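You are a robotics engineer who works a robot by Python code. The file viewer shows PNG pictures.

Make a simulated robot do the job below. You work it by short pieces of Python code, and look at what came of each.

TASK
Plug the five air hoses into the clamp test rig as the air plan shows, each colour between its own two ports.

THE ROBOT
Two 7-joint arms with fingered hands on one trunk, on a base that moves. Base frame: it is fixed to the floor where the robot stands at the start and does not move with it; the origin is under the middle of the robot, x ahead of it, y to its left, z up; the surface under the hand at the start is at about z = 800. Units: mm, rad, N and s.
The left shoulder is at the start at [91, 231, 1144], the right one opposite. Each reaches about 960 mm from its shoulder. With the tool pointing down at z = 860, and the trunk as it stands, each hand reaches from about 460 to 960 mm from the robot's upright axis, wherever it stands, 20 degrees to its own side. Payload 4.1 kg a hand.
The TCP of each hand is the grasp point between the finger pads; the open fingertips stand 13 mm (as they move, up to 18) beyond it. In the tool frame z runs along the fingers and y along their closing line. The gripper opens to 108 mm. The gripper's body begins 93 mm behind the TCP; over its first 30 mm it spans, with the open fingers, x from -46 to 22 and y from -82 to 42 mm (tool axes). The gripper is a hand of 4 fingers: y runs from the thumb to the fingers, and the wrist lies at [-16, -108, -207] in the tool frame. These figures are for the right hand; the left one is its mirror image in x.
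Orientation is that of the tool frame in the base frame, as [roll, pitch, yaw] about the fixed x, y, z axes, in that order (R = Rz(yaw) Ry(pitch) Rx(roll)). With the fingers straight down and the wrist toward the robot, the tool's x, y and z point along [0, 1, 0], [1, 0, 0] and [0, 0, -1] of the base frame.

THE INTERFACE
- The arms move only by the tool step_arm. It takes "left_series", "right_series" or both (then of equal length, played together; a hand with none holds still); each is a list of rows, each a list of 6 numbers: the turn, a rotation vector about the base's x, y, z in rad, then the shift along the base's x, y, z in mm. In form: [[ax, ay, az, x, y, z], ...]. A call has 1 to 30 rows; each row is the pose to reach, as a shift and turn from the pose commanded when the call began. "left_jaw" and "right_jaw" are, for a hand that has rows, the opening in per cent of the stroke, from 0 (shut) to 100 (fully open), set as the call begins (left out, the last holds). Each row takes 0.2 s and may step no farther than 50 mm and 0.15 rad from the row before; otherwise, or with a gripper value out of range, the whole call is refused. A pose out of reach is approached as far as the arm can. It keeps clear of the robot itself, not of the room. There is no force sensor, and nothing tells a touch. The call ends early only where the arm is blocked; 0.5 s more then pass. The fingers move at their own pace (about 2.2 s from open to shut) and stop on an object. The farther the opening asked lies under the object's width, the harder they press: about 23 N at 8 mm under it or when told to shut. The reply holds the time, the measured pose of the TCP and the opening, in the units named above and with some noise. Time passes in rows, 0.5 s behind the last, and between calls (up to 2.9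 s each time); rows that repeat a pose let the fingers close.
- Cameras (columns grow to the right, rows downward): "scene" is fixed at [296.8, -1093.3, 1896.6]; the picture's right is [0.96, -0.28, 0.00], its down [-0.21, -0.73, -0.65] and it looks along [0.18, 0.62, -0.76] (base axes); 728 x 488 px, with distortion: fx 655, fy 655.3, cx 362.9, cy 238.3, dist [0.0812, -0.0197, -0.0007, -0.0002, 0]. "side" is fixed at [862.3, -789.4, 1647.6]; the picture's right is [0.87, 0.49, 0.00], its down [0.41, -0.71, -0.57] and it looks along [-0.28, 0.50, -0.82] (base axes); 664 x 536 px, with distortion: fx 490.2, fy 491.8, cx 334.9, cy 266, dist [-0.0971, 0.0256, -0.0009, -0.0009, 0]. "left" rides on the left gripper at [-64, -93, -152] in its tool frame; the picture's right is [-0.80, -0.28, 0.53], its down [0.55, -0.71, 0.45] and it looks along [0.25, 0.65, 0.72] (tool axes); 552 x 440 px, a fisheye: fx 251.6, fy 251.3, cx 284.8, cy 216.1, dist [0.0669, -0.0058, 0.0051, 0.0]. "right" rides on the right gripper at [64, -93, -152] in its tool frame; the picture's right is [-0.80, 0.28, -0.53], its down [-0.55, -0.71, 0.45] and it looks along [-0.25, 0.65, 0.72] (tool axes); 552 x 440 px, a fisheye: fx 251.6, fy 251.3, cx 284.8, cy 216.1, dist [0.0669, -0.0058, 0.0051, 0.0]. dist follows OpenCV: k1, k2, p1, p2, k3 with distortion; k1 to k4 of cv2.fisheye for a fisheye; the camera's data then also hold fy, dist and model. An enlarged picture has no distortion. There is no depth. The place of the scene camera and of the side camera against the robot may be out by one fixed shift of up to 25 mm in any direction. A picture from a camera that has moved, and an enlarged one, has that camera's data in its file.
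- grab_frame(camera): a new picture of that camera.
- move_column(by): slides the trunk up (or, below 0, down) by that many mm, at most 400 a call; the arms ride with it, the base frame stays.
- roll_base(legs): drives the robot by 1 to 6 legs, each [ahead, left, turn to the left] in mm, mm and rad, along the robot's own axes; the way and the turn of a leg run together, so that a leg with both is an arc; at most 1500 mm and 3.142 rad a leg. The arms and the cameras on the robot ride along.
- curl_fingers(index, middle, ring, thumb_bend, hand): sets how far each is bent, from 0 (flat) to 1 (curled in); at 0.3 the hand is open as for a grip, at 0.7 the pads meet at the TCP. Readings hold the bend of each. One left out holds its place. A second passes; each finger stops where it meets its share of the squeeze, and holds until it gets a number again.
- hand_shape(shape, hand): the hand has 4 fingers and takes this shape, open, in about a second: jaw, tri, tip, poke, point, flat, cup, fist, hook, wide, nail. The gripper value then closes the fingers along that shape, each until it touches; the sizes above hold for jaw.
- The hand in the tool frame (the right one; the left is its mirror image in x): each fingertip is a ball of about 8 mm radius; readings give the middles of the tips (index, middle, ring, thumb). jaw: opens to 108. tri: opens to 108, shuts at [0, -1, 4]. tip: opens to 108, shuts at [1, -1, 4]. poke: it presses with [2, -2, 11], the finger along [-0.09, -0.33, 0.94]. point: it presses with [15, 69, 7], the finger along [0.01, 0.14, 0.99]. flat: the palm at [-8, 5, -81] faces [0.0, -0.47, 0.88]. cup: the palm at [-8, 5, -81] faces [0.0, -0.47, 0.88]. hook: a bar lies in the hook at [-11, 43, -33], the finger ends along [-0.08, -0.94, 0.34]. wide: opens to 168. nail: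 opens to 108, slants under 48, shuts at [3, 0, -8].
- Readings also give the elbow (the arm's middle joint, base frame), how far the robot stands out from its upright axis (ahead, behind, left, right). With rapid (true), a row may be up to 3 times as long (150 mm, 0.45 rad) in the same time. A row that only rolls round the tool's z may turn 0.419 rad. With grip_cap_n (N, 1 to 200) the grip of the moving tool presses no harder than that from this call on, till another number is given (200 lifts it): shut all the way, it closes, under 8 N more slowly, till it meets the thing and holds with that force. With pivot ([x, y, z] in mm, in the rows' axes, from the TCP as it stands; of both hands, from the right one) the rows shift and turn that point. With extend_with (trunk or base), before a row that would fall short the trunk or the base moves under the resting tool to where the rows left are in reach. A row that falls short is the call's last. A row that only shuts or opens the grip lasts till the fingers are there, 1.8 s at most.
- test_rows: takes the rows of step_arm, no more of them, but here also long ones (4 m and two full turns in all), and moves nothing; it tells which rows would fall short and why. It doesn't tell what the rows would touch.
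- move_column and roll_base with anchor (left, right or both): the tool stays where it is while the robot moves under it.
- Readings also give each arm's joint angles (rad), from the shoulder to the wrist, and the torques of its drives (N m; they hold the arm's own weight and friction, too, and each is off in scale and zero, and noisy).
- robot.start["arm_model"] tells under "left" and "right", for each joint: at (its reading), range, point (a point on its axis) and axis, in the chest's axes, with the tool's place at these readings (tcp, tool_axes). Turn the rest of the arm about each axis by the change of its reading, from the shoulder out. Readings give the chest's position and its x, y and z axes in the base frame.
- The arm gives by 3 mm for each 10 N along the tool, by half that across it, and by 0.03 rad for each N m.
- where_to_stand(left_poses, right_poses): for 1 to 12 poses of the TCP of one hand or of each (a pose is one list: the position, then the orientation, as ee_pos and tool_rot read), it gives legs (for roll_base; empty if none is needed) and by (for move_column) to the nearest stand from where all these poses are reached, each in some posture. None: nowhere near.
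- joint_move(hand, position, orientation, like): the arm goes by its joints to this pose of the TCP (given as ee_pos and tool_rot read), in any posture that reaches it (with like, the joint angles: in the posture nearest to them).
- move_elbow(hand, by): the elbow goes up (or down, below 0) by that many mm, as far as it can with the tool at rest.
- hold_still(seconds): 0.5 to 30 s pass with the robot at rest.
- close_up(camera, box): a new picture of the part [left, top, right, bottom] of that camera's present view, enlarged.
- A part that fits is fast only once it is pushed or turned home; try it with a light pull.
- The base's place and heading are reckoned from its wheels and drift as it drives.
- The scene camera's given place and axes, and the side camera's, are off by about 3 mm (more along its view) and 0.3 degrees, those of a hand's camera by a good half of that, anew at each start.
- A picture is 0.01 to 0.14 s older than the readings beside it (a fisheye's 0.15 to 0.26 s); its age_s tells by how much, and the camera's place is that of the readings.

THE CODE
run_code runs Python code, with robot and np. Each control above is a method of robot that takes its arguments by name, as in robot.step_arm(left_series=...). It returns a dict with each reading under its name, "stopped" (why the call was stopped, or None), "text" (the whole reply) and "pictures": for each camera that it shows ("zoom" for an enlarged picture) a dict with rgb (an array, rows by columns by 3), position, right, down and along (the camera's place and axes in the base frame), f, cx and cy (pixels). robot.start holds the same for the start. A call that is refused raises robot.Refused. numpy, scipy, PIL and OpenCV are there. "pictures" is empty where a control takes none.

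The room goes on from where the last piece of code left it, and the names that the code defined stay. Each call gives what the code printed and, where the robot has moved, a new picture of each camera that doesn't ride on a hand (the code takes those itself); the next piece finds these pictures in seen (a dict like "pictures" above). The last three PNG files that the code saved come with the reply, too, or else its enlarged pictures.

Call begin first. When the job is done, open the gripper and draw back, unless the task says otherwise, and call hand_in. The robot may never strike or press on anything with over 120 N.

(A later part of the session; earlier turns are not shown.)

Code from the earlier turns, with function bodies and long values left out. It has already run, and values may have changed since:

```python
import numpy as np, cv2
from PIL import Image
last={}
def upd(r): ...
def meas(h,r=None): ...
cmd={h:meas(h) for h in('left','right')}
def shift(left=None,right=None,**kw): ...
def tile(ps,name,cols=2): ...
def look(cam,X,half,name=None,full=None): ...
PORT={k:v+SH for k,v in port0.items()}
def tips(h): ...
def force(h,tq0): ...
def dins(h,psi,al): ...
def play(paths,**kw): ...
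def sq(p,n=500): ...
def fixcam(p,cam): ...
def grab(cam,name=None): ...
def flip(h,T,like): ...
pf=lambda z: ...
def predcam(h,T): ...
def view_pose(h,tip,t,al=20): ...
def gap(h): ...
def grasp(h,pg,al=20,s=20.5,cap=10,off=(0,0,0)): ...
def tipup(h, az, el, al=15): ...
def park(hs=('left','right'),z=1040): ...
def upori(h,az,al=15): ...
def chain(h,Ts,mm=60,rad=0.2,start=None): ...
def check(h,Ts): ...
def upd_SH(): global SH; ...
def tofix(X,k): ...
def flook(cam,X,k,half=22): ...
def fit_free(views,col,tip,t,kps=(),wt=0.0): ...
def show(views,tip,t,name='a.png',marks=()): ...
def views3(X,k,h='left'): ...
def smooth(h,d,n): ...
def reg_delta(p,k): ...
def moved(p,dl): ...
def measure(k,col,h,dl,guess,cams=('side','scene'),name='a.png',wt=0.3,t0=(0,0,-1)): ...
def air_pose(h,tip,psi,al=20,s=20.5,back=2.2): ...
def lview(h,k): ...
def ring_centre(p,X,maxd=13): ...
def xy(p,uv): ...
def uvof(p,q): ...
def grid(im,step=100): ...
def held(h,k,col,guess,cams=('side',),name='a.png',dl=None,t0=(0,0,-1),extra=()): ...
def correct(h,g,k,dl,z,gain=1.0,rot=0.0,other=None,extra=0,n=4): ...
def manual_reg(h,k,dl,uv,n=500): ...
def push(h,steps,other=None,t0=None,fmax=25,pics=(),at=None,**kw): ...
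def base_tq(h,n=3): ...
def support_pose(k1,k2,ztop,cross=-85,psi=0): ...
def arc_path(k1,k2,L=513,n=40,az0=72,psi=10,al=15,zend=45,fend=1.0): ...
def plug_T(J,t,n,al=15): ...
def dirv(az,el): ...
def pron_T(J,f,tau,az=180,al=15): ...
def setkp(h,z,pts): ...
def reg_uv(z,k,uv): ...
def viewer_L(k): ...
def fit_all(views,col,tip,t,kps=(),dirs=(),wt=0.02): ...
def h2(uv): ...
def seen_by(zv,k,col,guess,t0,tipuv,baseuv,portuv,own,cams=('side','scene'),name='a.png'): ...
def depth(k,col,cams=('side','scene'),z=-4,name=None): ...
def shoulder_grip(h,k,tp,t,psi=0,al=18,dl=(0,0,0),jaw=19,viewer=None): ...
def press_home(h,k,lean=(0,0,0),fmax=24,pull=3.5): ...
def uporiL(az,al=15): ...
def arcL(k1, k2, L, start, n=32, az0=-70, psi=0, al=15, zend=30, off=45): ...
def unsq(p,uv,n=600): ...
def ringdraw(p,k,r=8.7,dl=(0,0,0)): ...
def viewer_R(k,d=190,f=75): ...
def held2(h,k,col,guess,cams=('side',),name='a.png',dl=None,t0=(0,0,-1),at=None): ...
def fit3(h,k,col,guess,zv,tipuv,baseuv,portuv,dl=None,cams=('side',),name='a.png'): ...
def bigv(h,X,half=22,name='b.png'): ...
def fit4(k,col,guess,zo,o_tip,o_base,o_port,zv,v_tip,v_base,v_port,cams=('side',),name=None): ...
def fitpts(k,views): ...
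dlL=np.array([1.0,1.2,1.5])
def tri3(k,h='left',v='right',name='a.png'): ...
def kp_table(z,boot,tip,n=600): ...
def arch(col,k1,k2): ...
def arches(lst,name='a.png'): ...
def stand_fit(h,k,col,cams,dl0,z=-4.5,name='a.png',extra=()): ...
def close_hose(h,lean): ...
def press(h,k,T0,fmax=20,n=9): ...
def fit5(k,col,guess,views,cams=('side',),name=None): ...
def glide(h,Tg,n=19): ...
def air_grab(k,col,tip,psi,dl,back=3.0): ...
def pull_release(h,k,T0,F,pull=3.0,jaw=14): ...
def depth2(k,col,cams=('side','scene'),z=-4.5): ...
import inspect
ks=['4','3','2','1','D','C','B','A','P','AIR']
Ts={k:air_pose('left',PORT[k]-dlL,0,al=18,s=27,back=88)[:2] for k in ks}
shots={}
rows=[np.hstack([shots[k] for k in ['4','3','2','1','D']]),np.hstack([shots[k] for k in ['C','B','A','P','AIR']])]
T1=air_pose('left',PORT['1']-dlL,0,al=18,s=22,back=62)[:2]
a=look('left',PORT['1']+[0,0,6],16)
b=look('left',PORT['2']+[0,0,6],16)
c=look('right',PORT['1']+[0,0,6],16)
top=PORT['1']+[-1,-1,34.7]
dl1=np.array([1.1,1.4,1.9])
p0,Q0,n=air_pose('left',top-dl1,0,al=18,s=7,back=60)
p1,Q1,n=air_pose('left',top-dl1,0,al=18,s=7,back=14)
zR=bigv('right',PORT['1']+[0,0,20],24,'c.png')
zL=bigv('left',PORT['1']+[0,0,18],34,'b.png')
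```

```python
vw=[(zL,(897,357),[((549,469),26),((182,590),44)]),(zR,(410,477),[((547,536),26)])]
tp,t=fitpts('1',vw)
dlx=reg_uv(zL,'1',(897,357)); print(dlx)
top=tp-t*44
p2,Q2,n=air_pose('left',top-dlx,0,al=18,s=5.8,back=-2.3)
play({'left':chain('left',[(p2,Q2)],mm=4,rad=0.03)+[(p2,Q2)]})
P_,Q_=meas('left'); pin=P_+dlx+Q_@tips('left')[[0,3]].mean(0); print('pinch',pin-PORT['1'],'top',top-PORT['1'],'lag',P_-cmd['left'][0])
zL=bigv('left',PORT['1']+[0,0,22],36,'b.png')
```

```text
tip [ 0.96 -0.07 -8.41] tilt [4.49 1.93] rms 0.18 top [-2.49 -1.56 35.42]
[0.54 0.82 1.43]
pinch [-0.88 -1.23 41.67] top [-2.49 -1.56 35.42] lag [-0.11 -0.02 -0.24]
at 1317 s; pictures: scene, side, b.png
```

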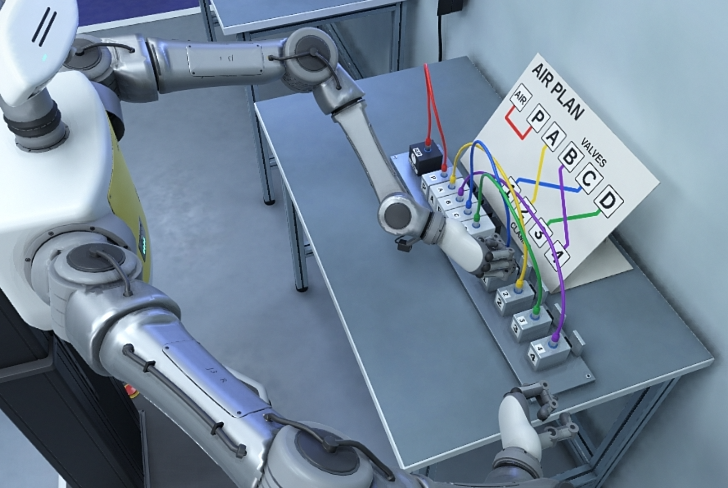

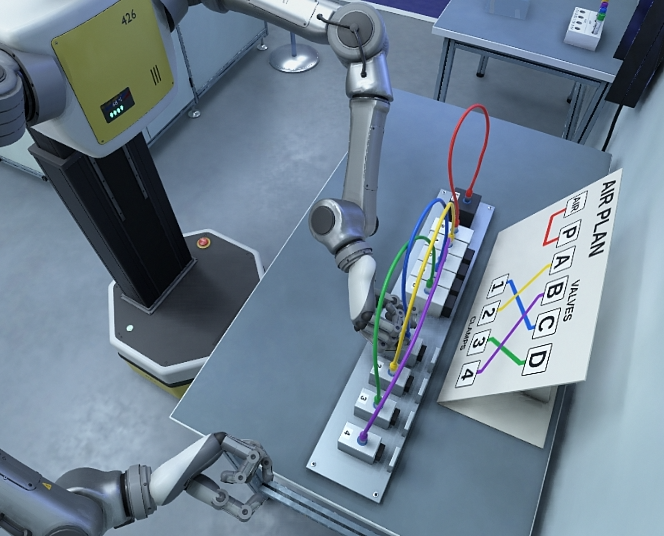

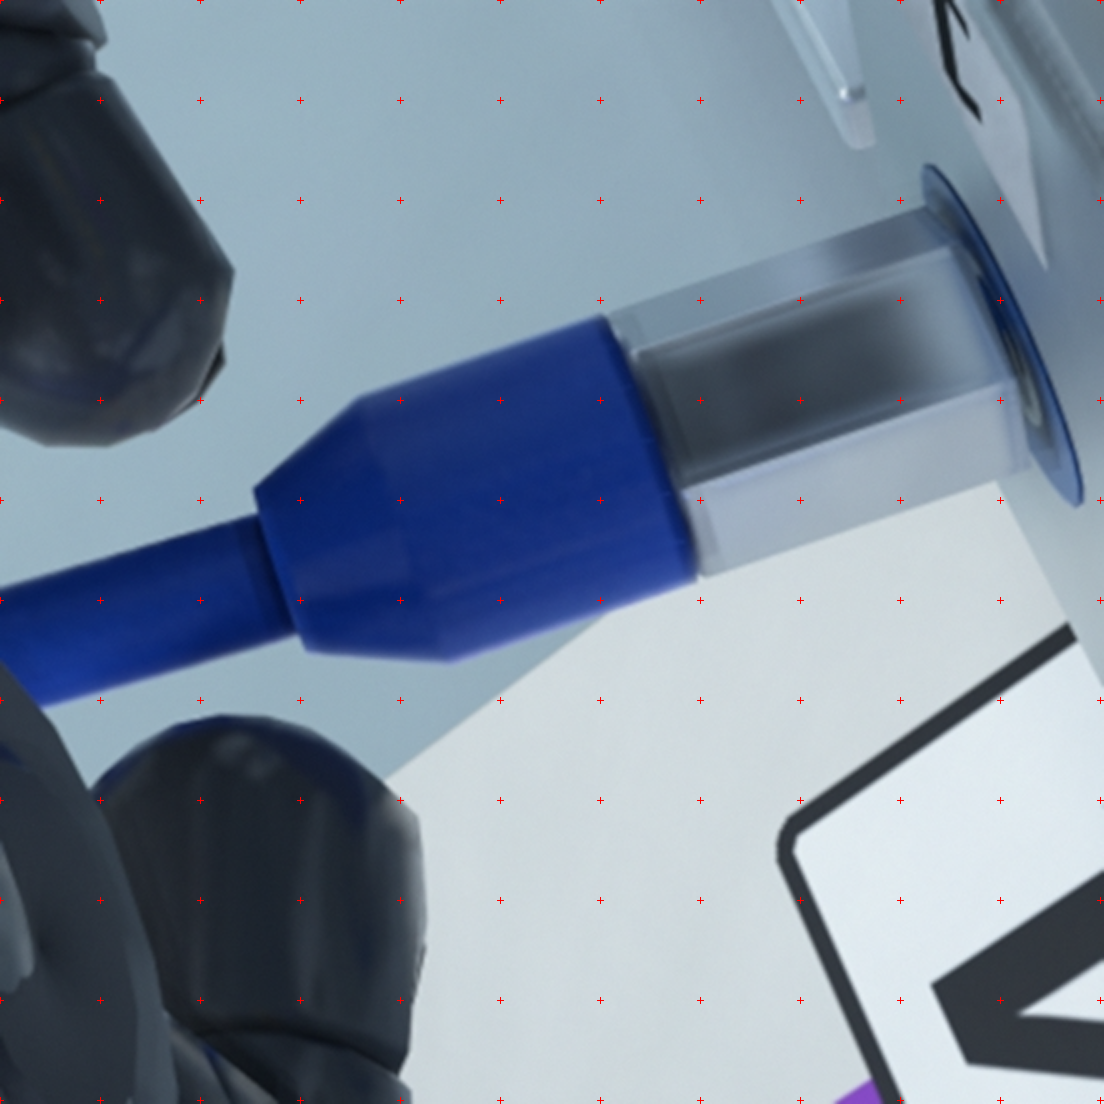

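```python
shift(left=[0.6,0,-0.3],hold=1)
T0=close_hose('left',(2.2,1.2,0))
ims,F=press('left','1',T0,fmax=19,n=7)
tile(ims,'a.png') if 'name' not in inspect.signature(tile).parameters else tile(ims,name='a.png')
zL=bigv('left',PORT['1']+[0,0,16],30,'b.png')
```

```text
closed 18.5 [-1.2  0.2  3.5]
0 [ 0.3 -0.7  6.4] 18.5
1 [-0.6 -0.3  8.7] 18.5
2 [-0.1 -0.3 10.9] 18.5
3 [-0.5  0.4 12.5] 18.5
4 [-0.6  0.2 16.6] 18.5
5 [ 2.8 -2.5 19.5] 18.5
at 1328 s; pictures: scene, side, a.png, b.png
```

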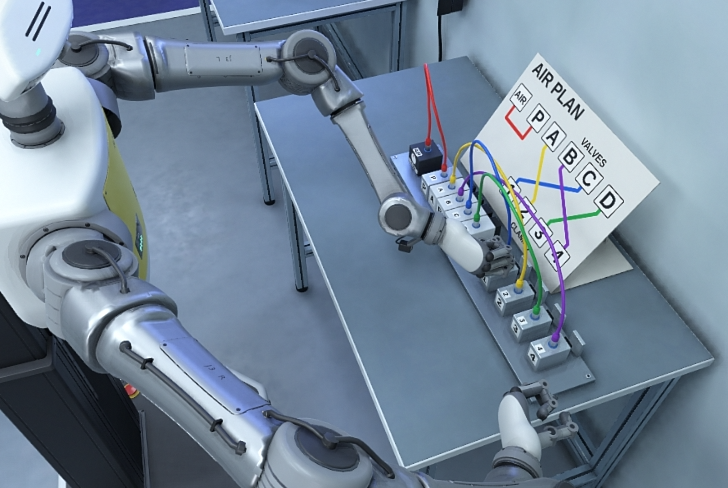

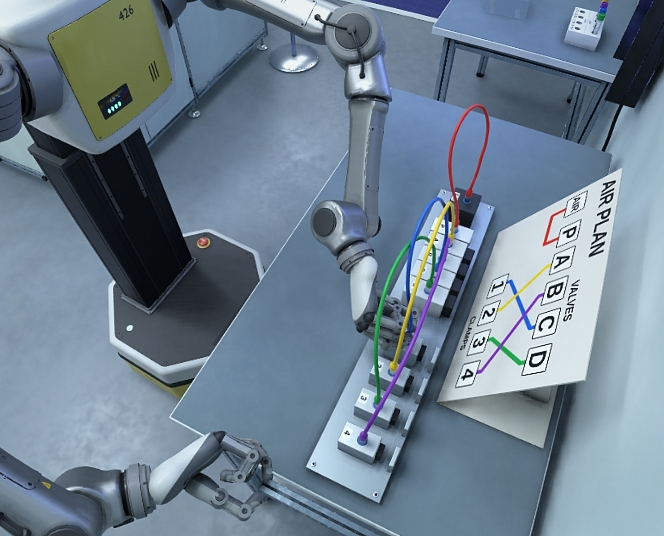

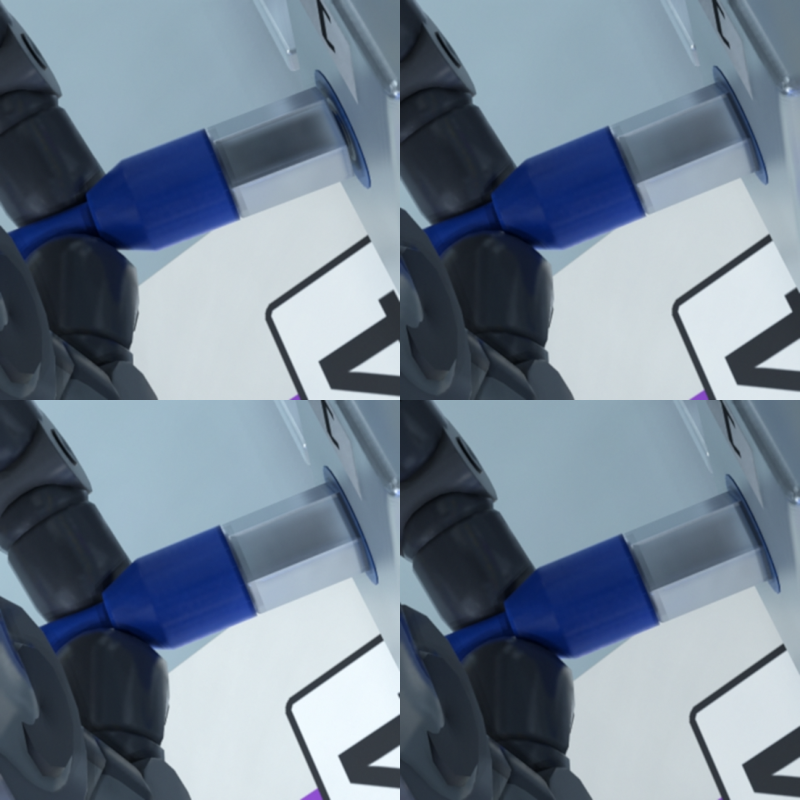

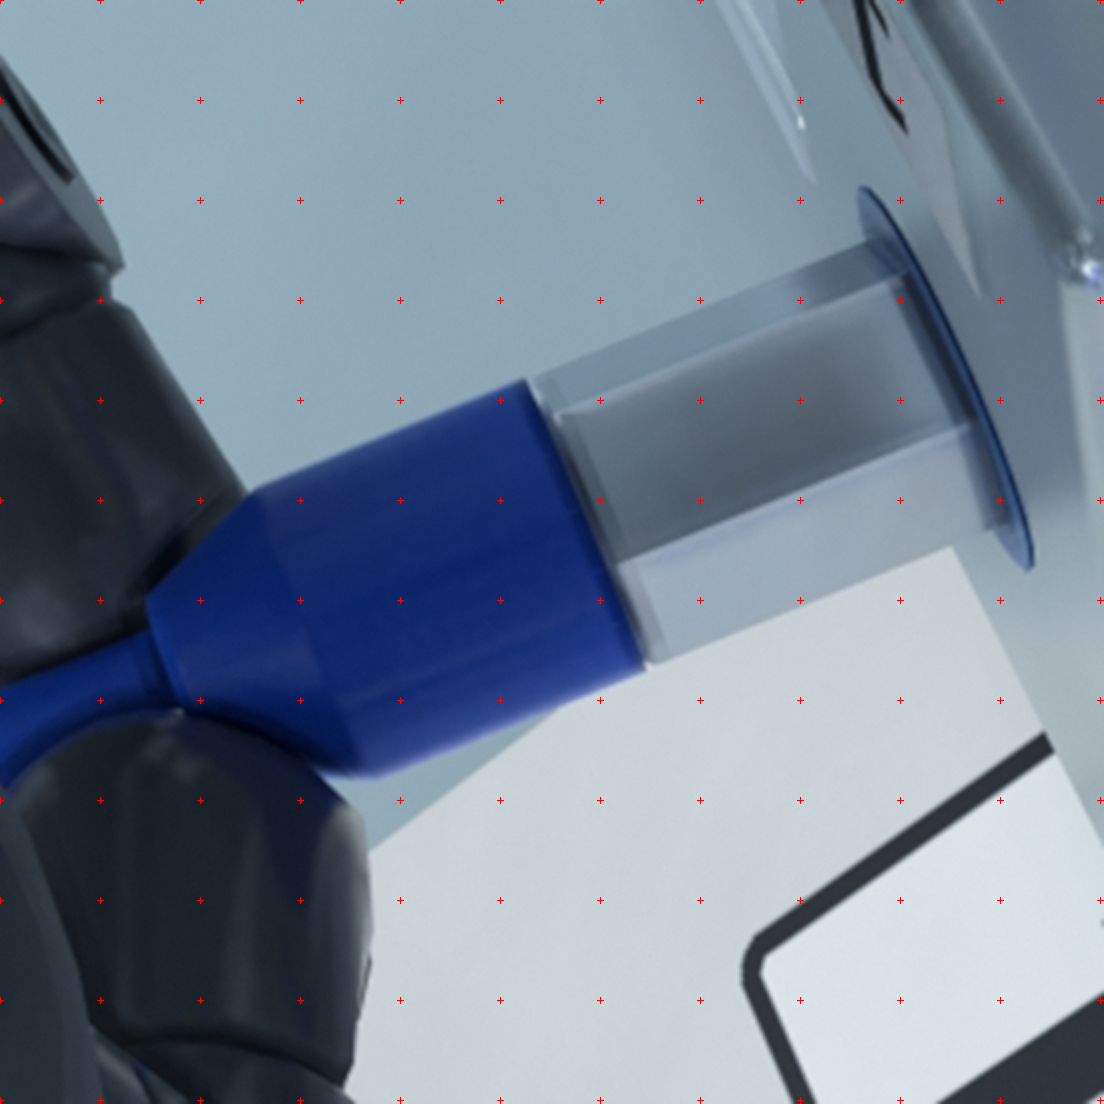

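```python
ims=pull_release('left','1',T0,force('left',T0),jaw=16)
zL=bigv('left',PORT['1']+[0,0,16],30,'c.png')
shift(left=-n*60,mm=8)
play({'left':chain('left',[T1],mm=8)+[T1]})
a=look('left',PORT['1']+[0,0,6],16); b=look('left',PORT['2']+[0,0,6],16)
Image.fromarray(np.hstack([cv2.resize(ims[0],(650,650)),sq(a,650),sq(b,650)])).save('b.png')
```

```text
pull [6.8, 6.2, 4.9, 2.7, 3.1, 0.3, -2.4]
again [ 2.  -0.  15.5]
at 1341 s; pictures: scene, side, c.png, b.png
```

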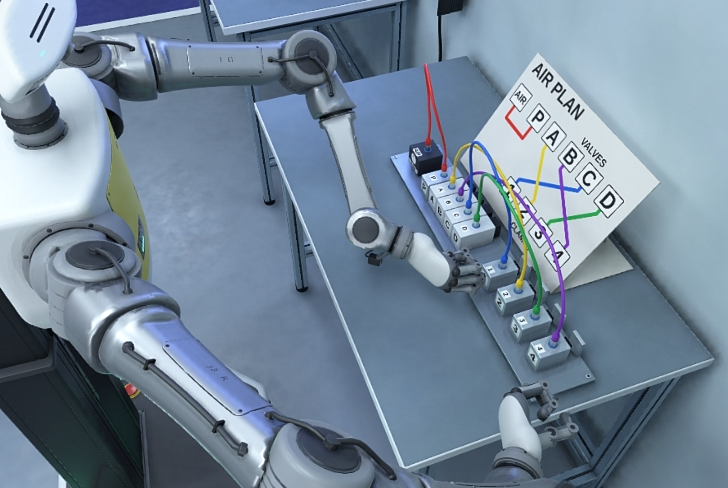

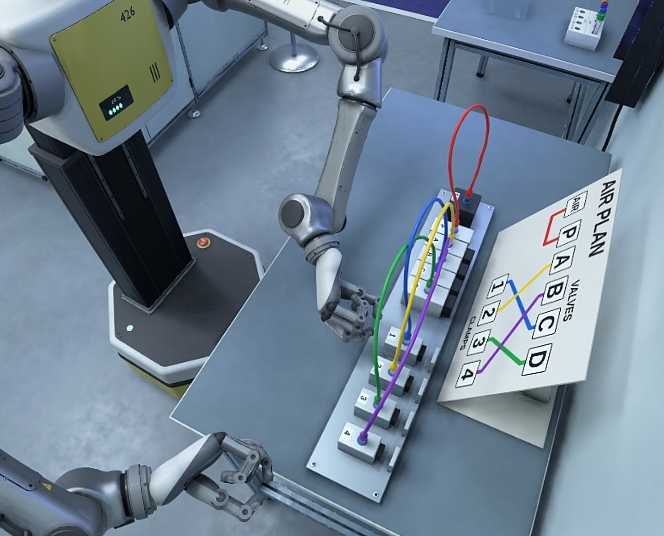

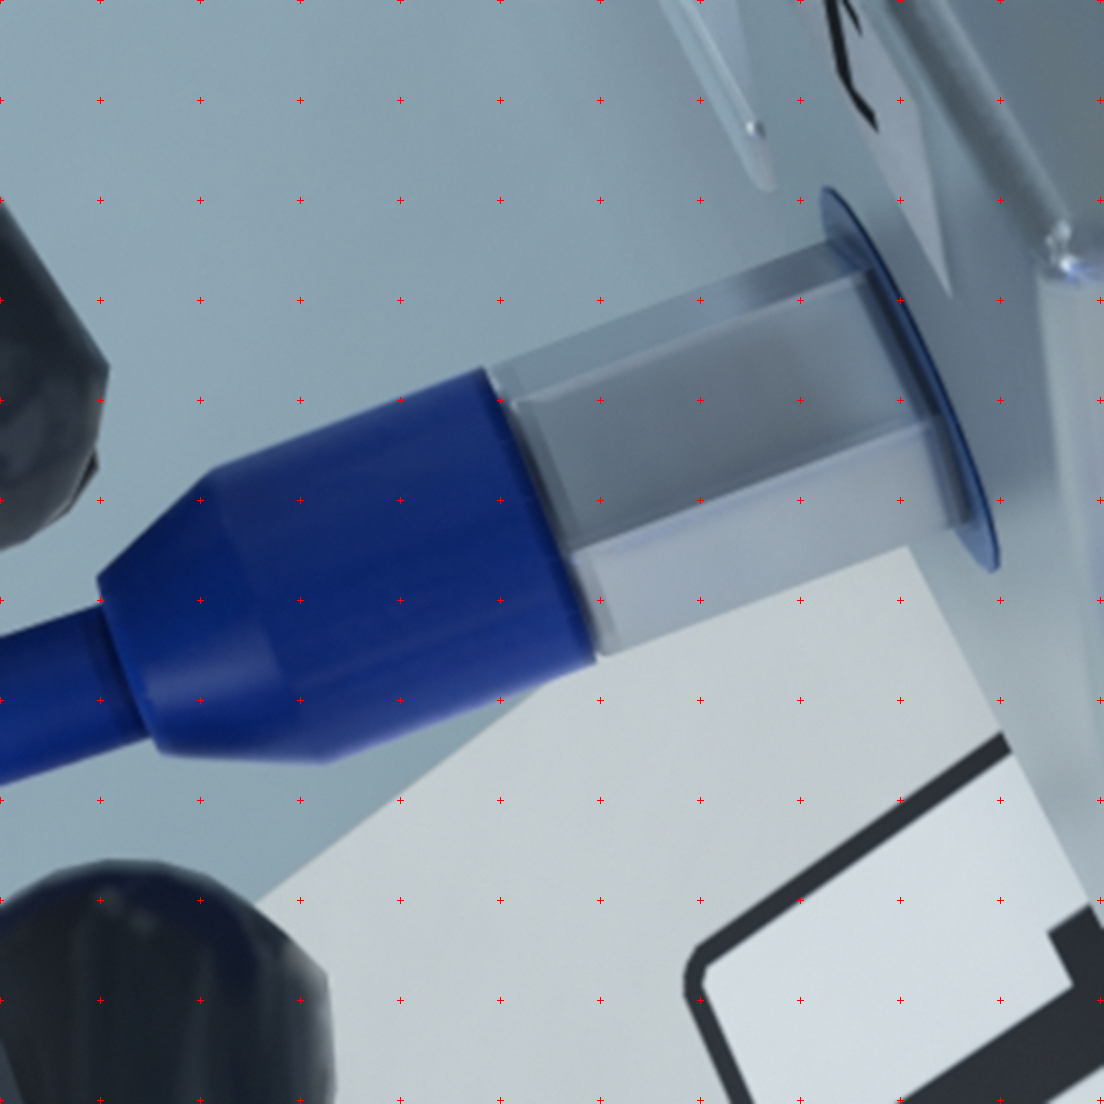

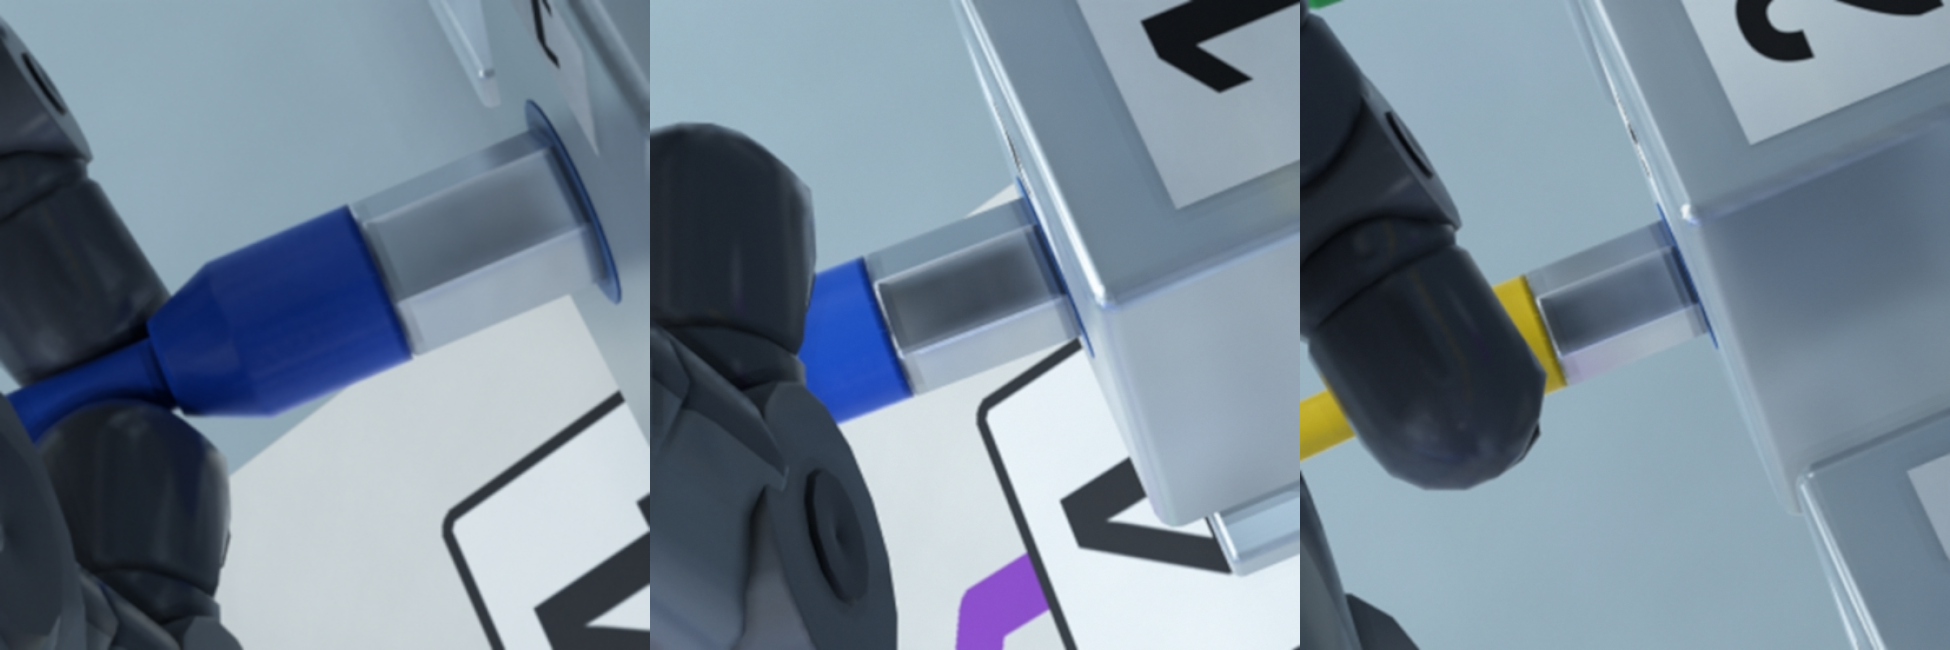

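```python
shots={}
def visit(k):
    T=air_pose('left',PORT[k]-dlL,0,al=18,s=22.5,back=60)[:2]
    r=play({'left':chain('left',[T],mm=20,rad=0.08)+[T,T]})
    assert not r['stopped'],r['stopped']
    shots[k]=sq(look('left',PORT[k]+[0,0,5],14),620)
for k in ['D','C','B','A','P','AIR']: visit(k)
Image.fromarray(np.vstack([np.hstack([shots[k] for k in ['D','C','B']]),np.hstack([shots[k] for k in ['A','P','AIR']])])).save('b.png')
```

```text
at 1349 s; pictures: scene, side, b.png
```

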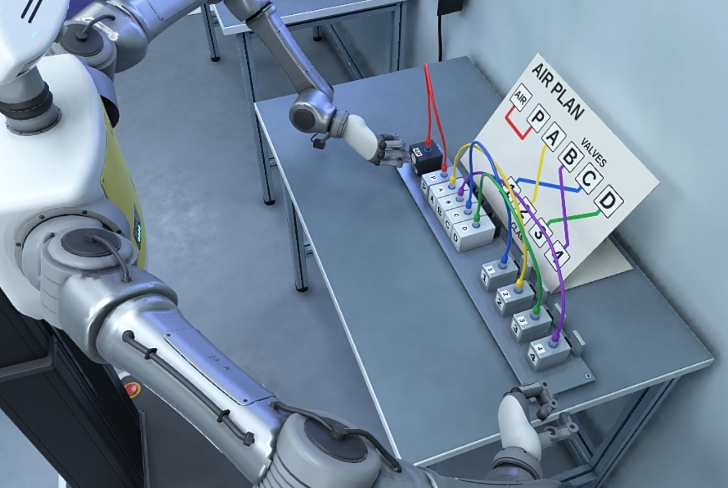

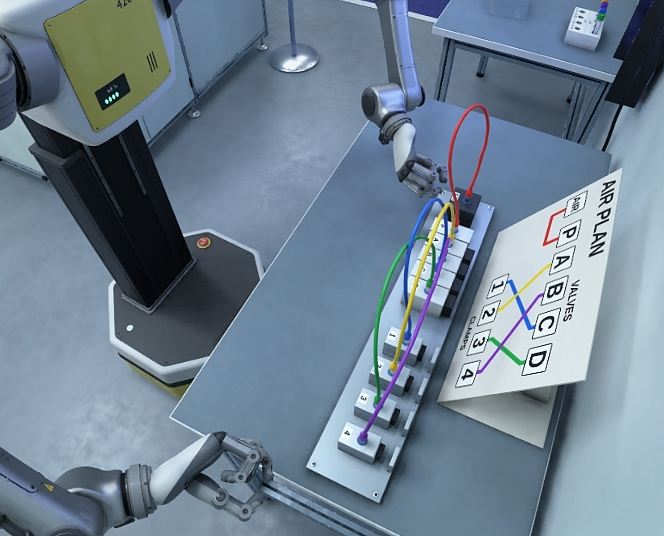

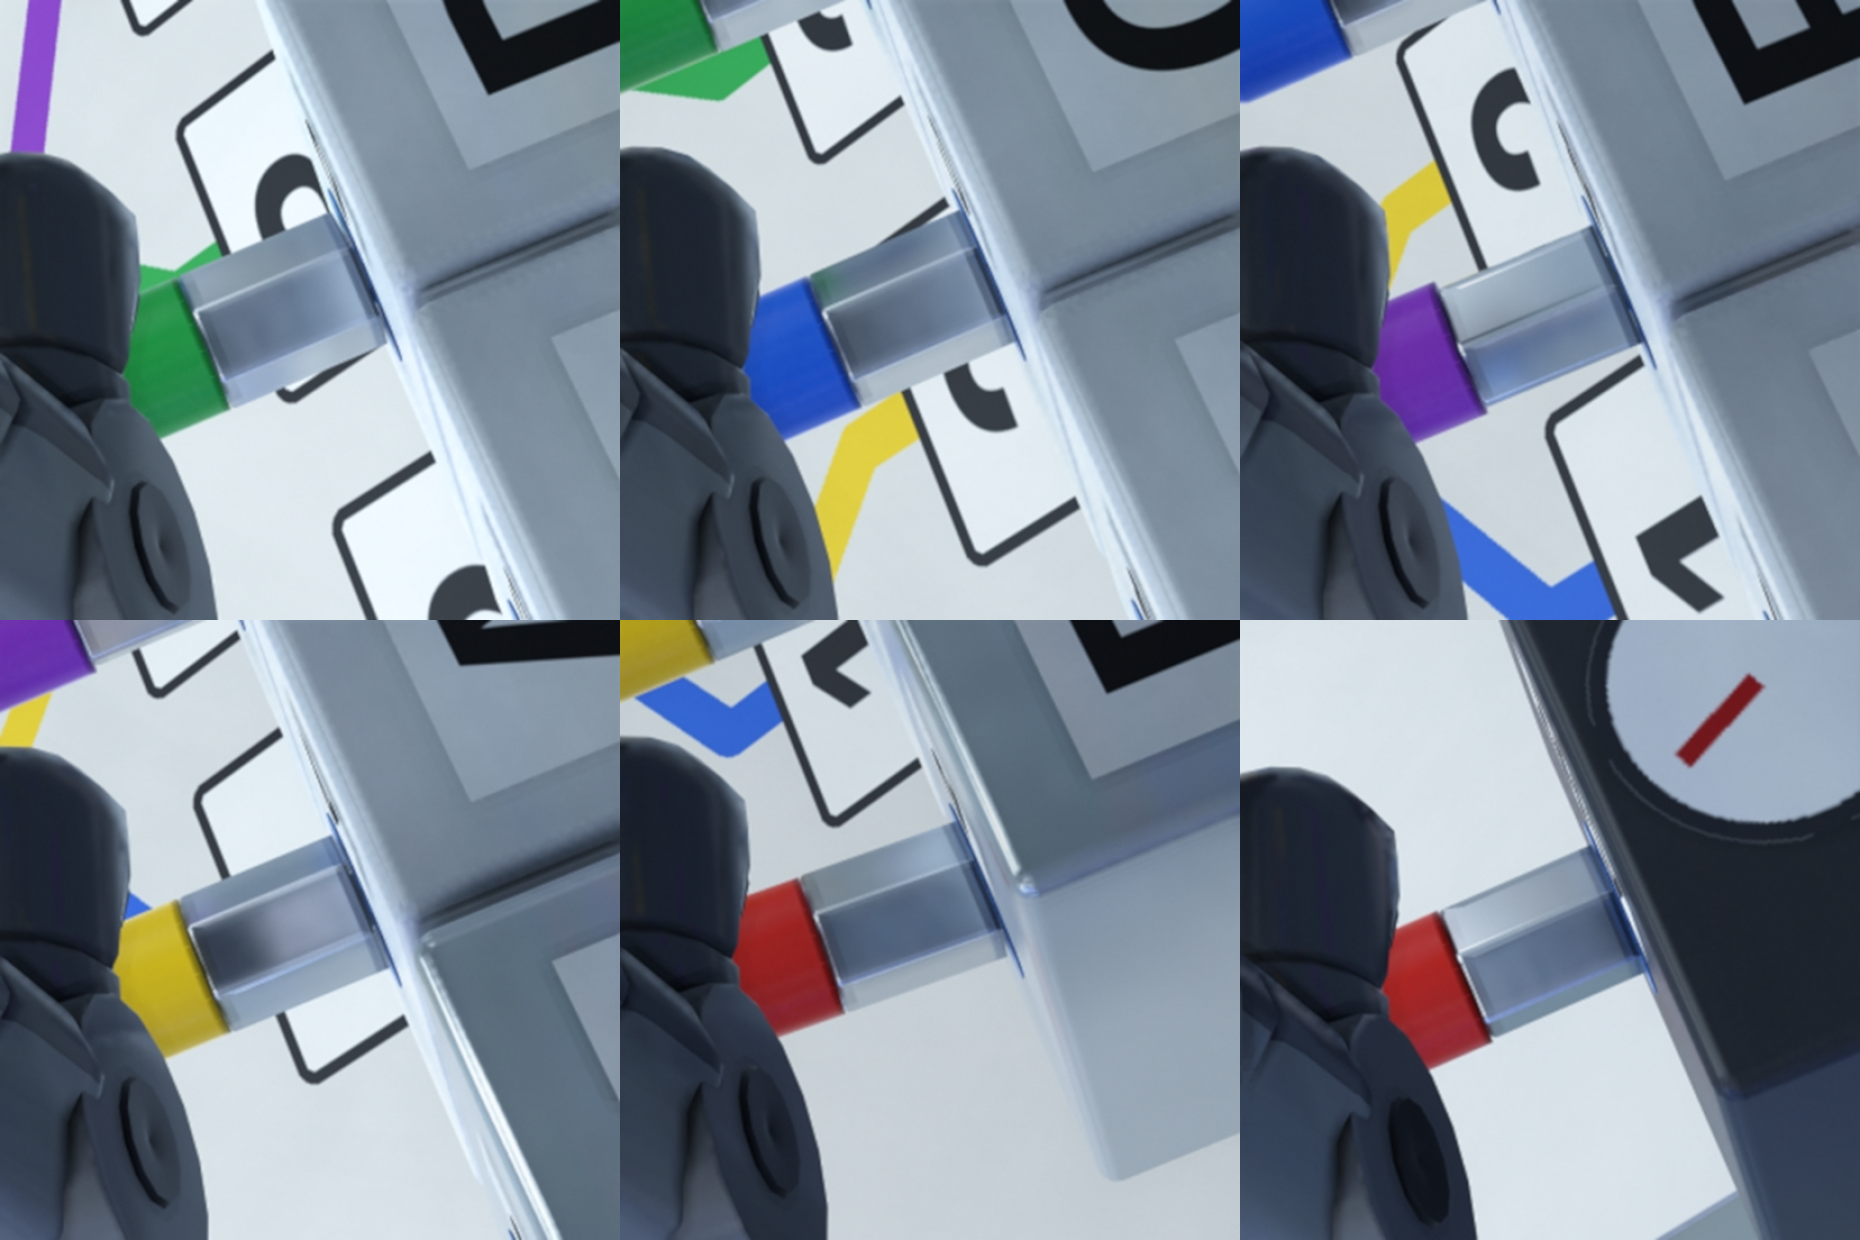

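```python
Tp=(np.array([600.,-810,1010]),dins('right',-10,25))
check('right',[Tp])
r=play({'right':chain('right',[Tp],mm=25,rad=0.08)}); print(r['stopped'],meas('right')[0])
Tb=air_pose('left',PORT['AIR']-dlL,0,al=18,s=27,back=85)[:2]; Tc=air_pose('left',PORT['1']-dlL,0,al=18,s=27,back=85)[:2]
r=play({'left':chain('left',[Tb,Tc],mm=25,rad=0.08)}); print(r['stopped'])
for k in ['1','2','3','4']: visit(k)
Image.fromarray(np.vstack([np.hstack([shots[k] for k in ['1','2']]),np.hstack([shots[k] for k in ['3','4']])])).save('b.png')
```

```text
[ 600. -810. 1010.] [ 1.55  1.78 -2.07  1.69 -2.57 -0.54  2.88] 0.0 0.13
2 every row is in reach
None [ 598.3 -808.4 1011.3]
None
at 1360 s; pictures: scene, side, b.png
```

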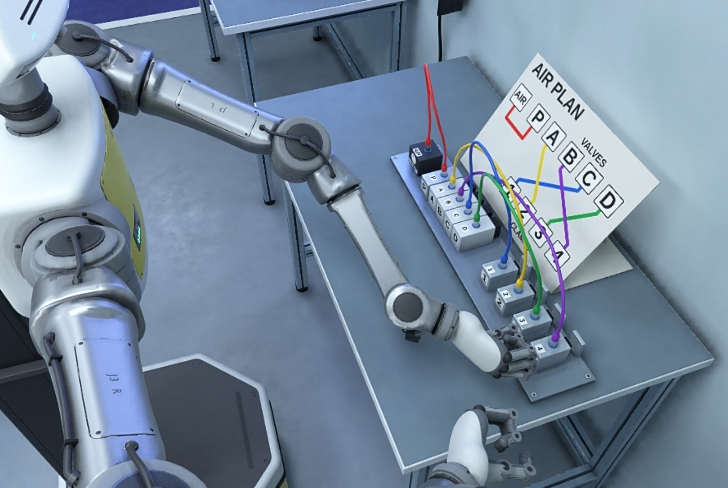

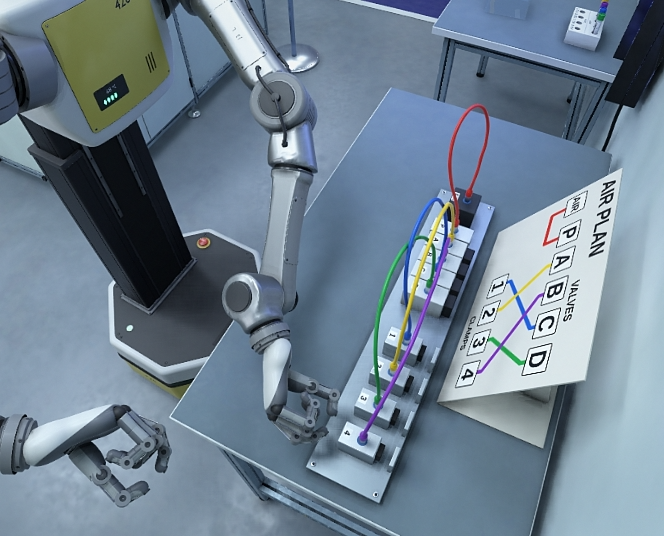

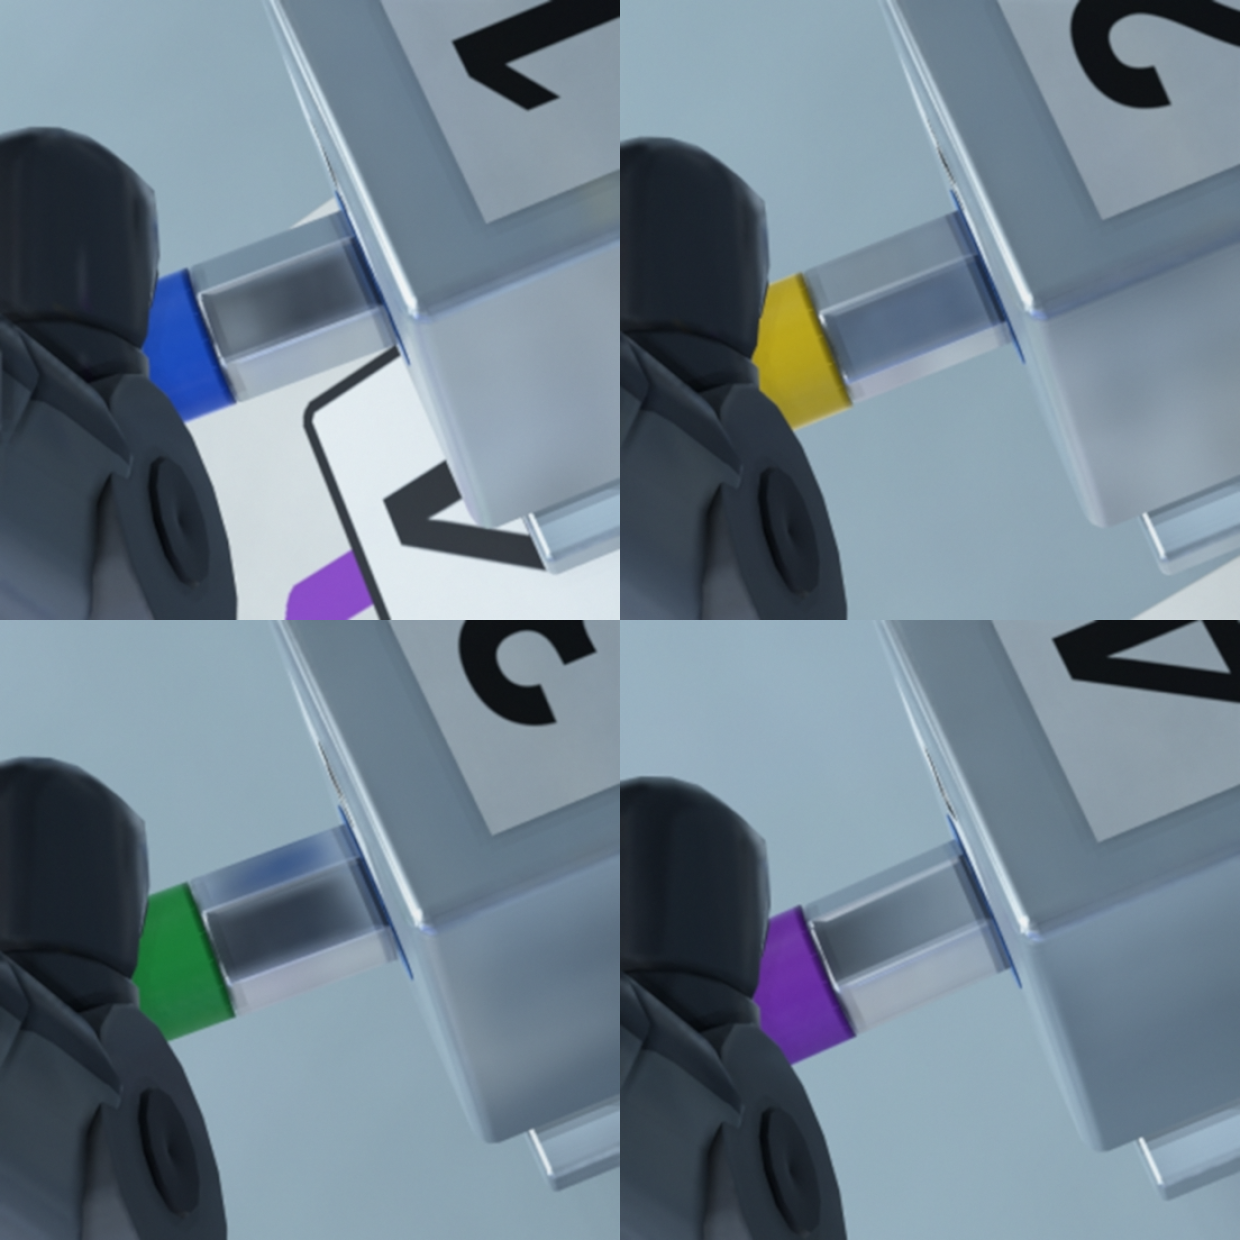

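```python
Q=cmd['left'][1]
Ts=[(cmd['left'][0]+[-70,0,25],Q),(np.array([600.,-400,980]),Q),(np.array([570.,-120,1030]),Q)]
check('left',Ts)
r=play({'left':chain('left',Ts,mm=25,rad=0.08)}); print(r['stopped'],meas('left')[0])
r=shift(left=[0,0,0],right=[0,0,0],left_jaw=100,right_jaw=100,hold=12); print(r['stopped'],last['left_grip_width'],last['right_grip_width'])
upd(robot.hold_still(seconds=10))
a=look('scene',np.array([800,-330,930.]),380); b=look('side',np.array([800,-330,930.]),380)
Image.fromarray(np.hstack([sq(a,950),sq(b,950)])).save('b.png')
for k,col in (('AIR','red'),('P','red'),('A','yellow'),('B','purple'),('C','blue'),('D','green'),('1','blue'),('2','yellow'),('3','green'),('4','purple')):
    try: print(k,end=' '); depth2(k,col,z=-9)
    except Exception as e: print(e)
```

```text
[ 664. -607.  908.] [ 1.37 -0.06 -1.85  1.16 -0.2  -0.93  0.71] 0.0 0.34
[ 600. -400.  980.] [ 1.39  0.51 -1.87  2.02 -0.31 -1.23  0.65] 0.0 0.5
[ 570. -120. 1030.] [ 1.31  1.37 -1.96  2.33 -0.79 -0.77  0.85] 0.0 0.18
6 every row is in reach
None [ 568.6 -117.8 1029.7]
None 101.8 104.9
Traceback (most recent call last):
  File "code226", line 7, in <module>
    a=look('scene',np.array([800,-330,930.]),380); b=look('side',np.array([800,-330,930.]),380)
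  File "code7", line 7, in look
    return zoom(cam,[u-hx,v-hy,u+hx,v+hy],name)
  File "code40", line 19, in zoom
    p=robot.close_up(camera=cam,box=[int(round(b)) for b in box])['pictures']['zoom']
      ~~~~~~~~~~~~~~^^^^^^^^^^^^^^^^^^^^^^^^^^^^^^^^^^^^^^^^^^^^^
Refused: -32 is not a number from 0 to 728
at 1381 s; pictures: scene, side
```

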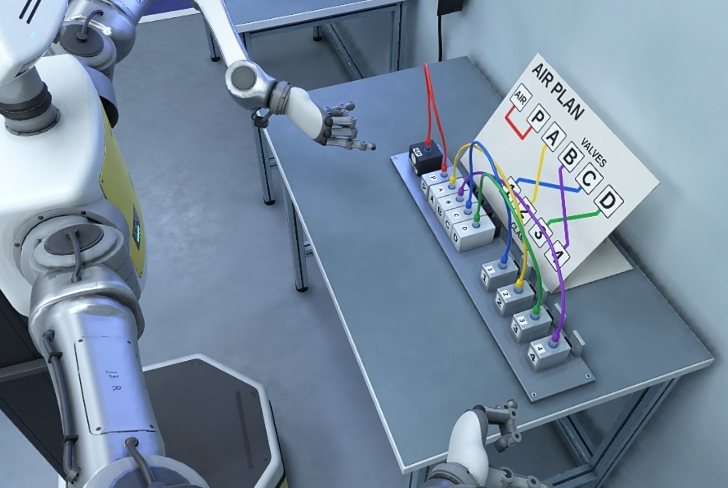

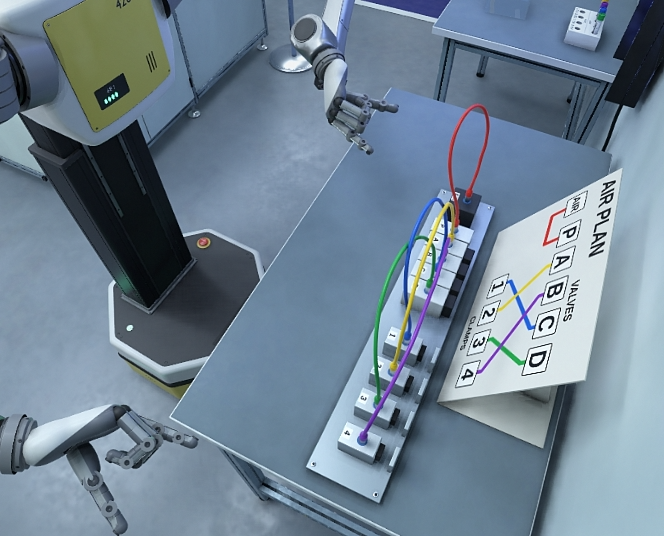

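```python
a=robot.close_up(camera='scene',box=[380,50,680,400])['pictures']['zoom']['rgb']
b=robot.close_up(camera='side',box=[300,95,630,500])['pictures']['zoom']['rgb']
f=lambda im:cv2.resize(im,(int(im.shape[1]*1000/im.shape[0]),1000),interpolation=cv2.INTER_CUBIC)
Image.fromarray(np.hstack([f(a),f(b)])[:,:1950]).save('b.png')
for k,col in (('AIR','red'),('P','red'),('A','yellow'),('B','purple'),('C','blue'),('D','green'),('1','blue'),('2','yellow'),('3','green'),('4','purple')):
    try: print(k,end=' '); depth2(k,col,z=-9)
    except Exception as e: print(e)
```

```text
AIR tip z -9.3 tilt [ 1.1 -0.1] res 0.15
P tip z -10.5 tilt [ 2.6 -1.5] res 0.35
A tip z -9.2 tilt [-1.2 -0.3] res 0.36
B tip z -10.2 tilt [-2.3 -1.4] res 0.43
C tip z -7.2 tilt [2.5 1.9] res 0.88
D tip z -8.9 tilt [ 2.9 -0.9] res 0.34
1 tip z -9.7 tilt [0.5 1.6] res 0.35
2 tip z -9.7 tilt [ 1.5 -0.3] res 0.29
3 tip z -7.0 tilt [6.4 3.9] res 0.43
4 tip z -8.7 tilt [-0.8 -0.3] res 0.35
at 1390 s; pictures: b.png
```

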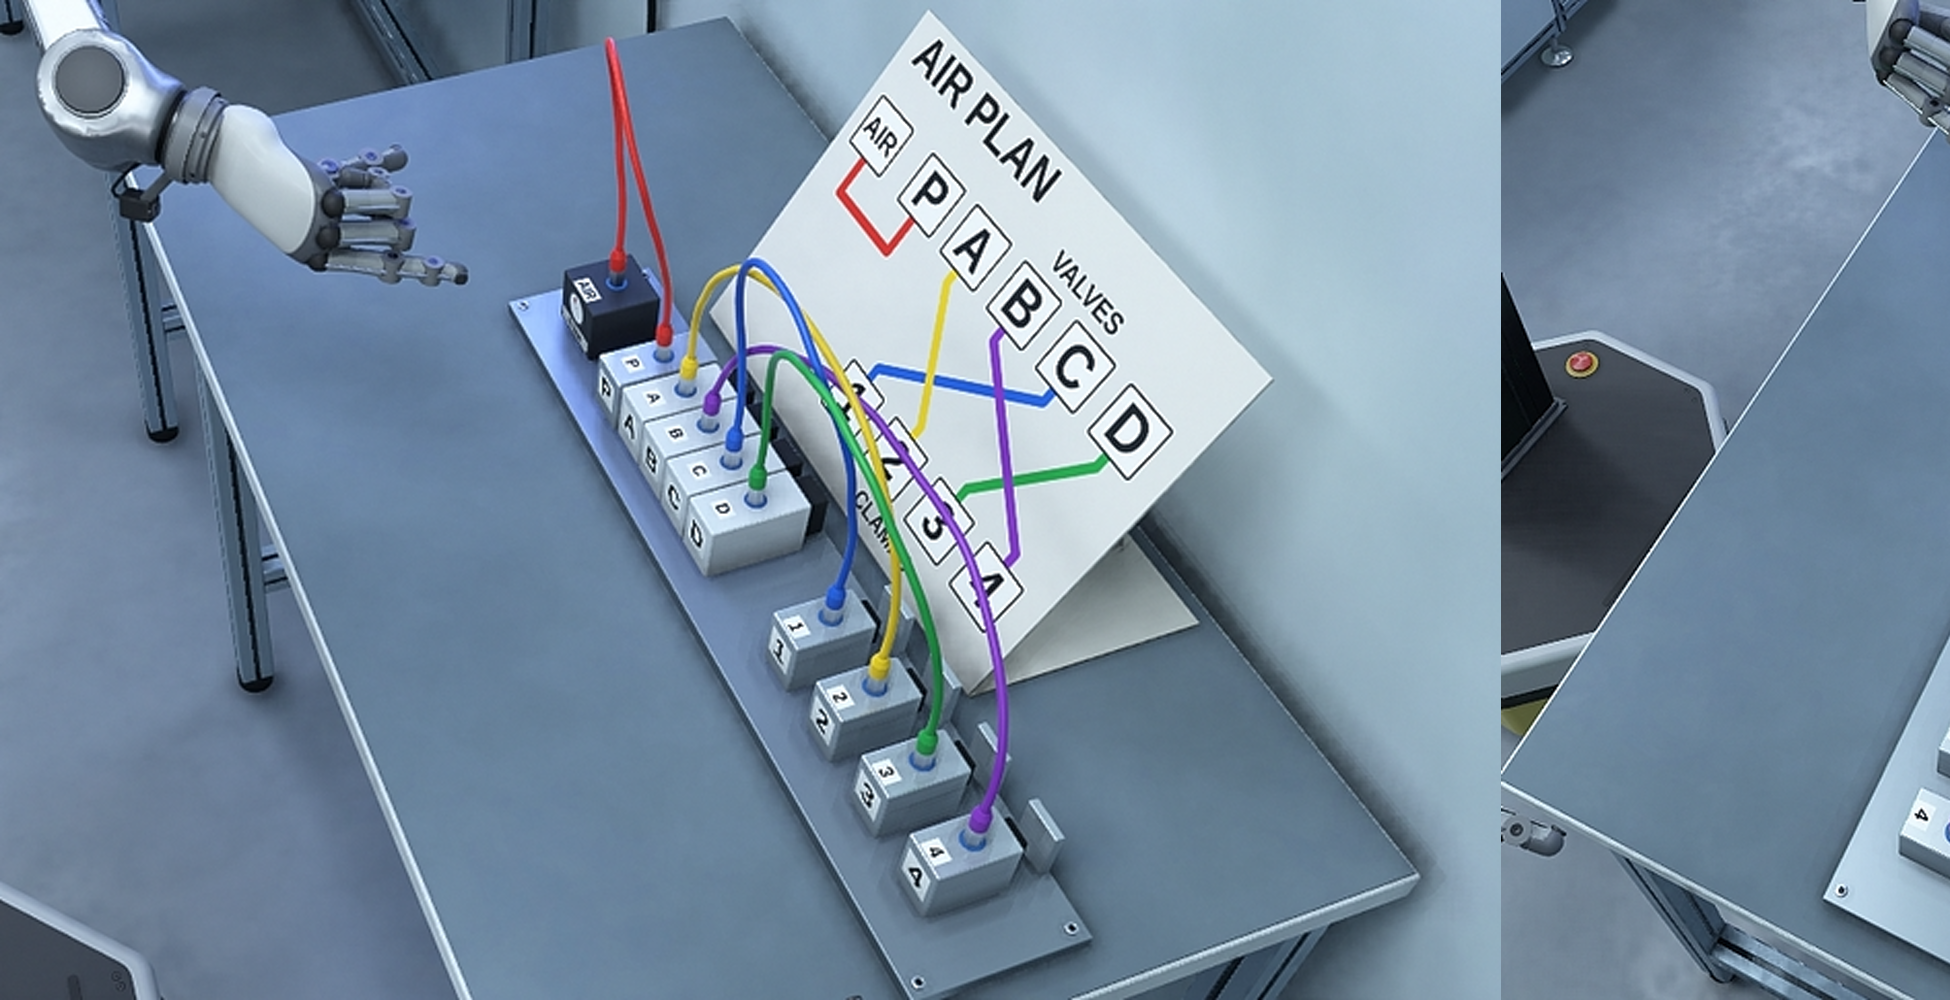

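Request:
hand_in()

```text
Handed in.
```

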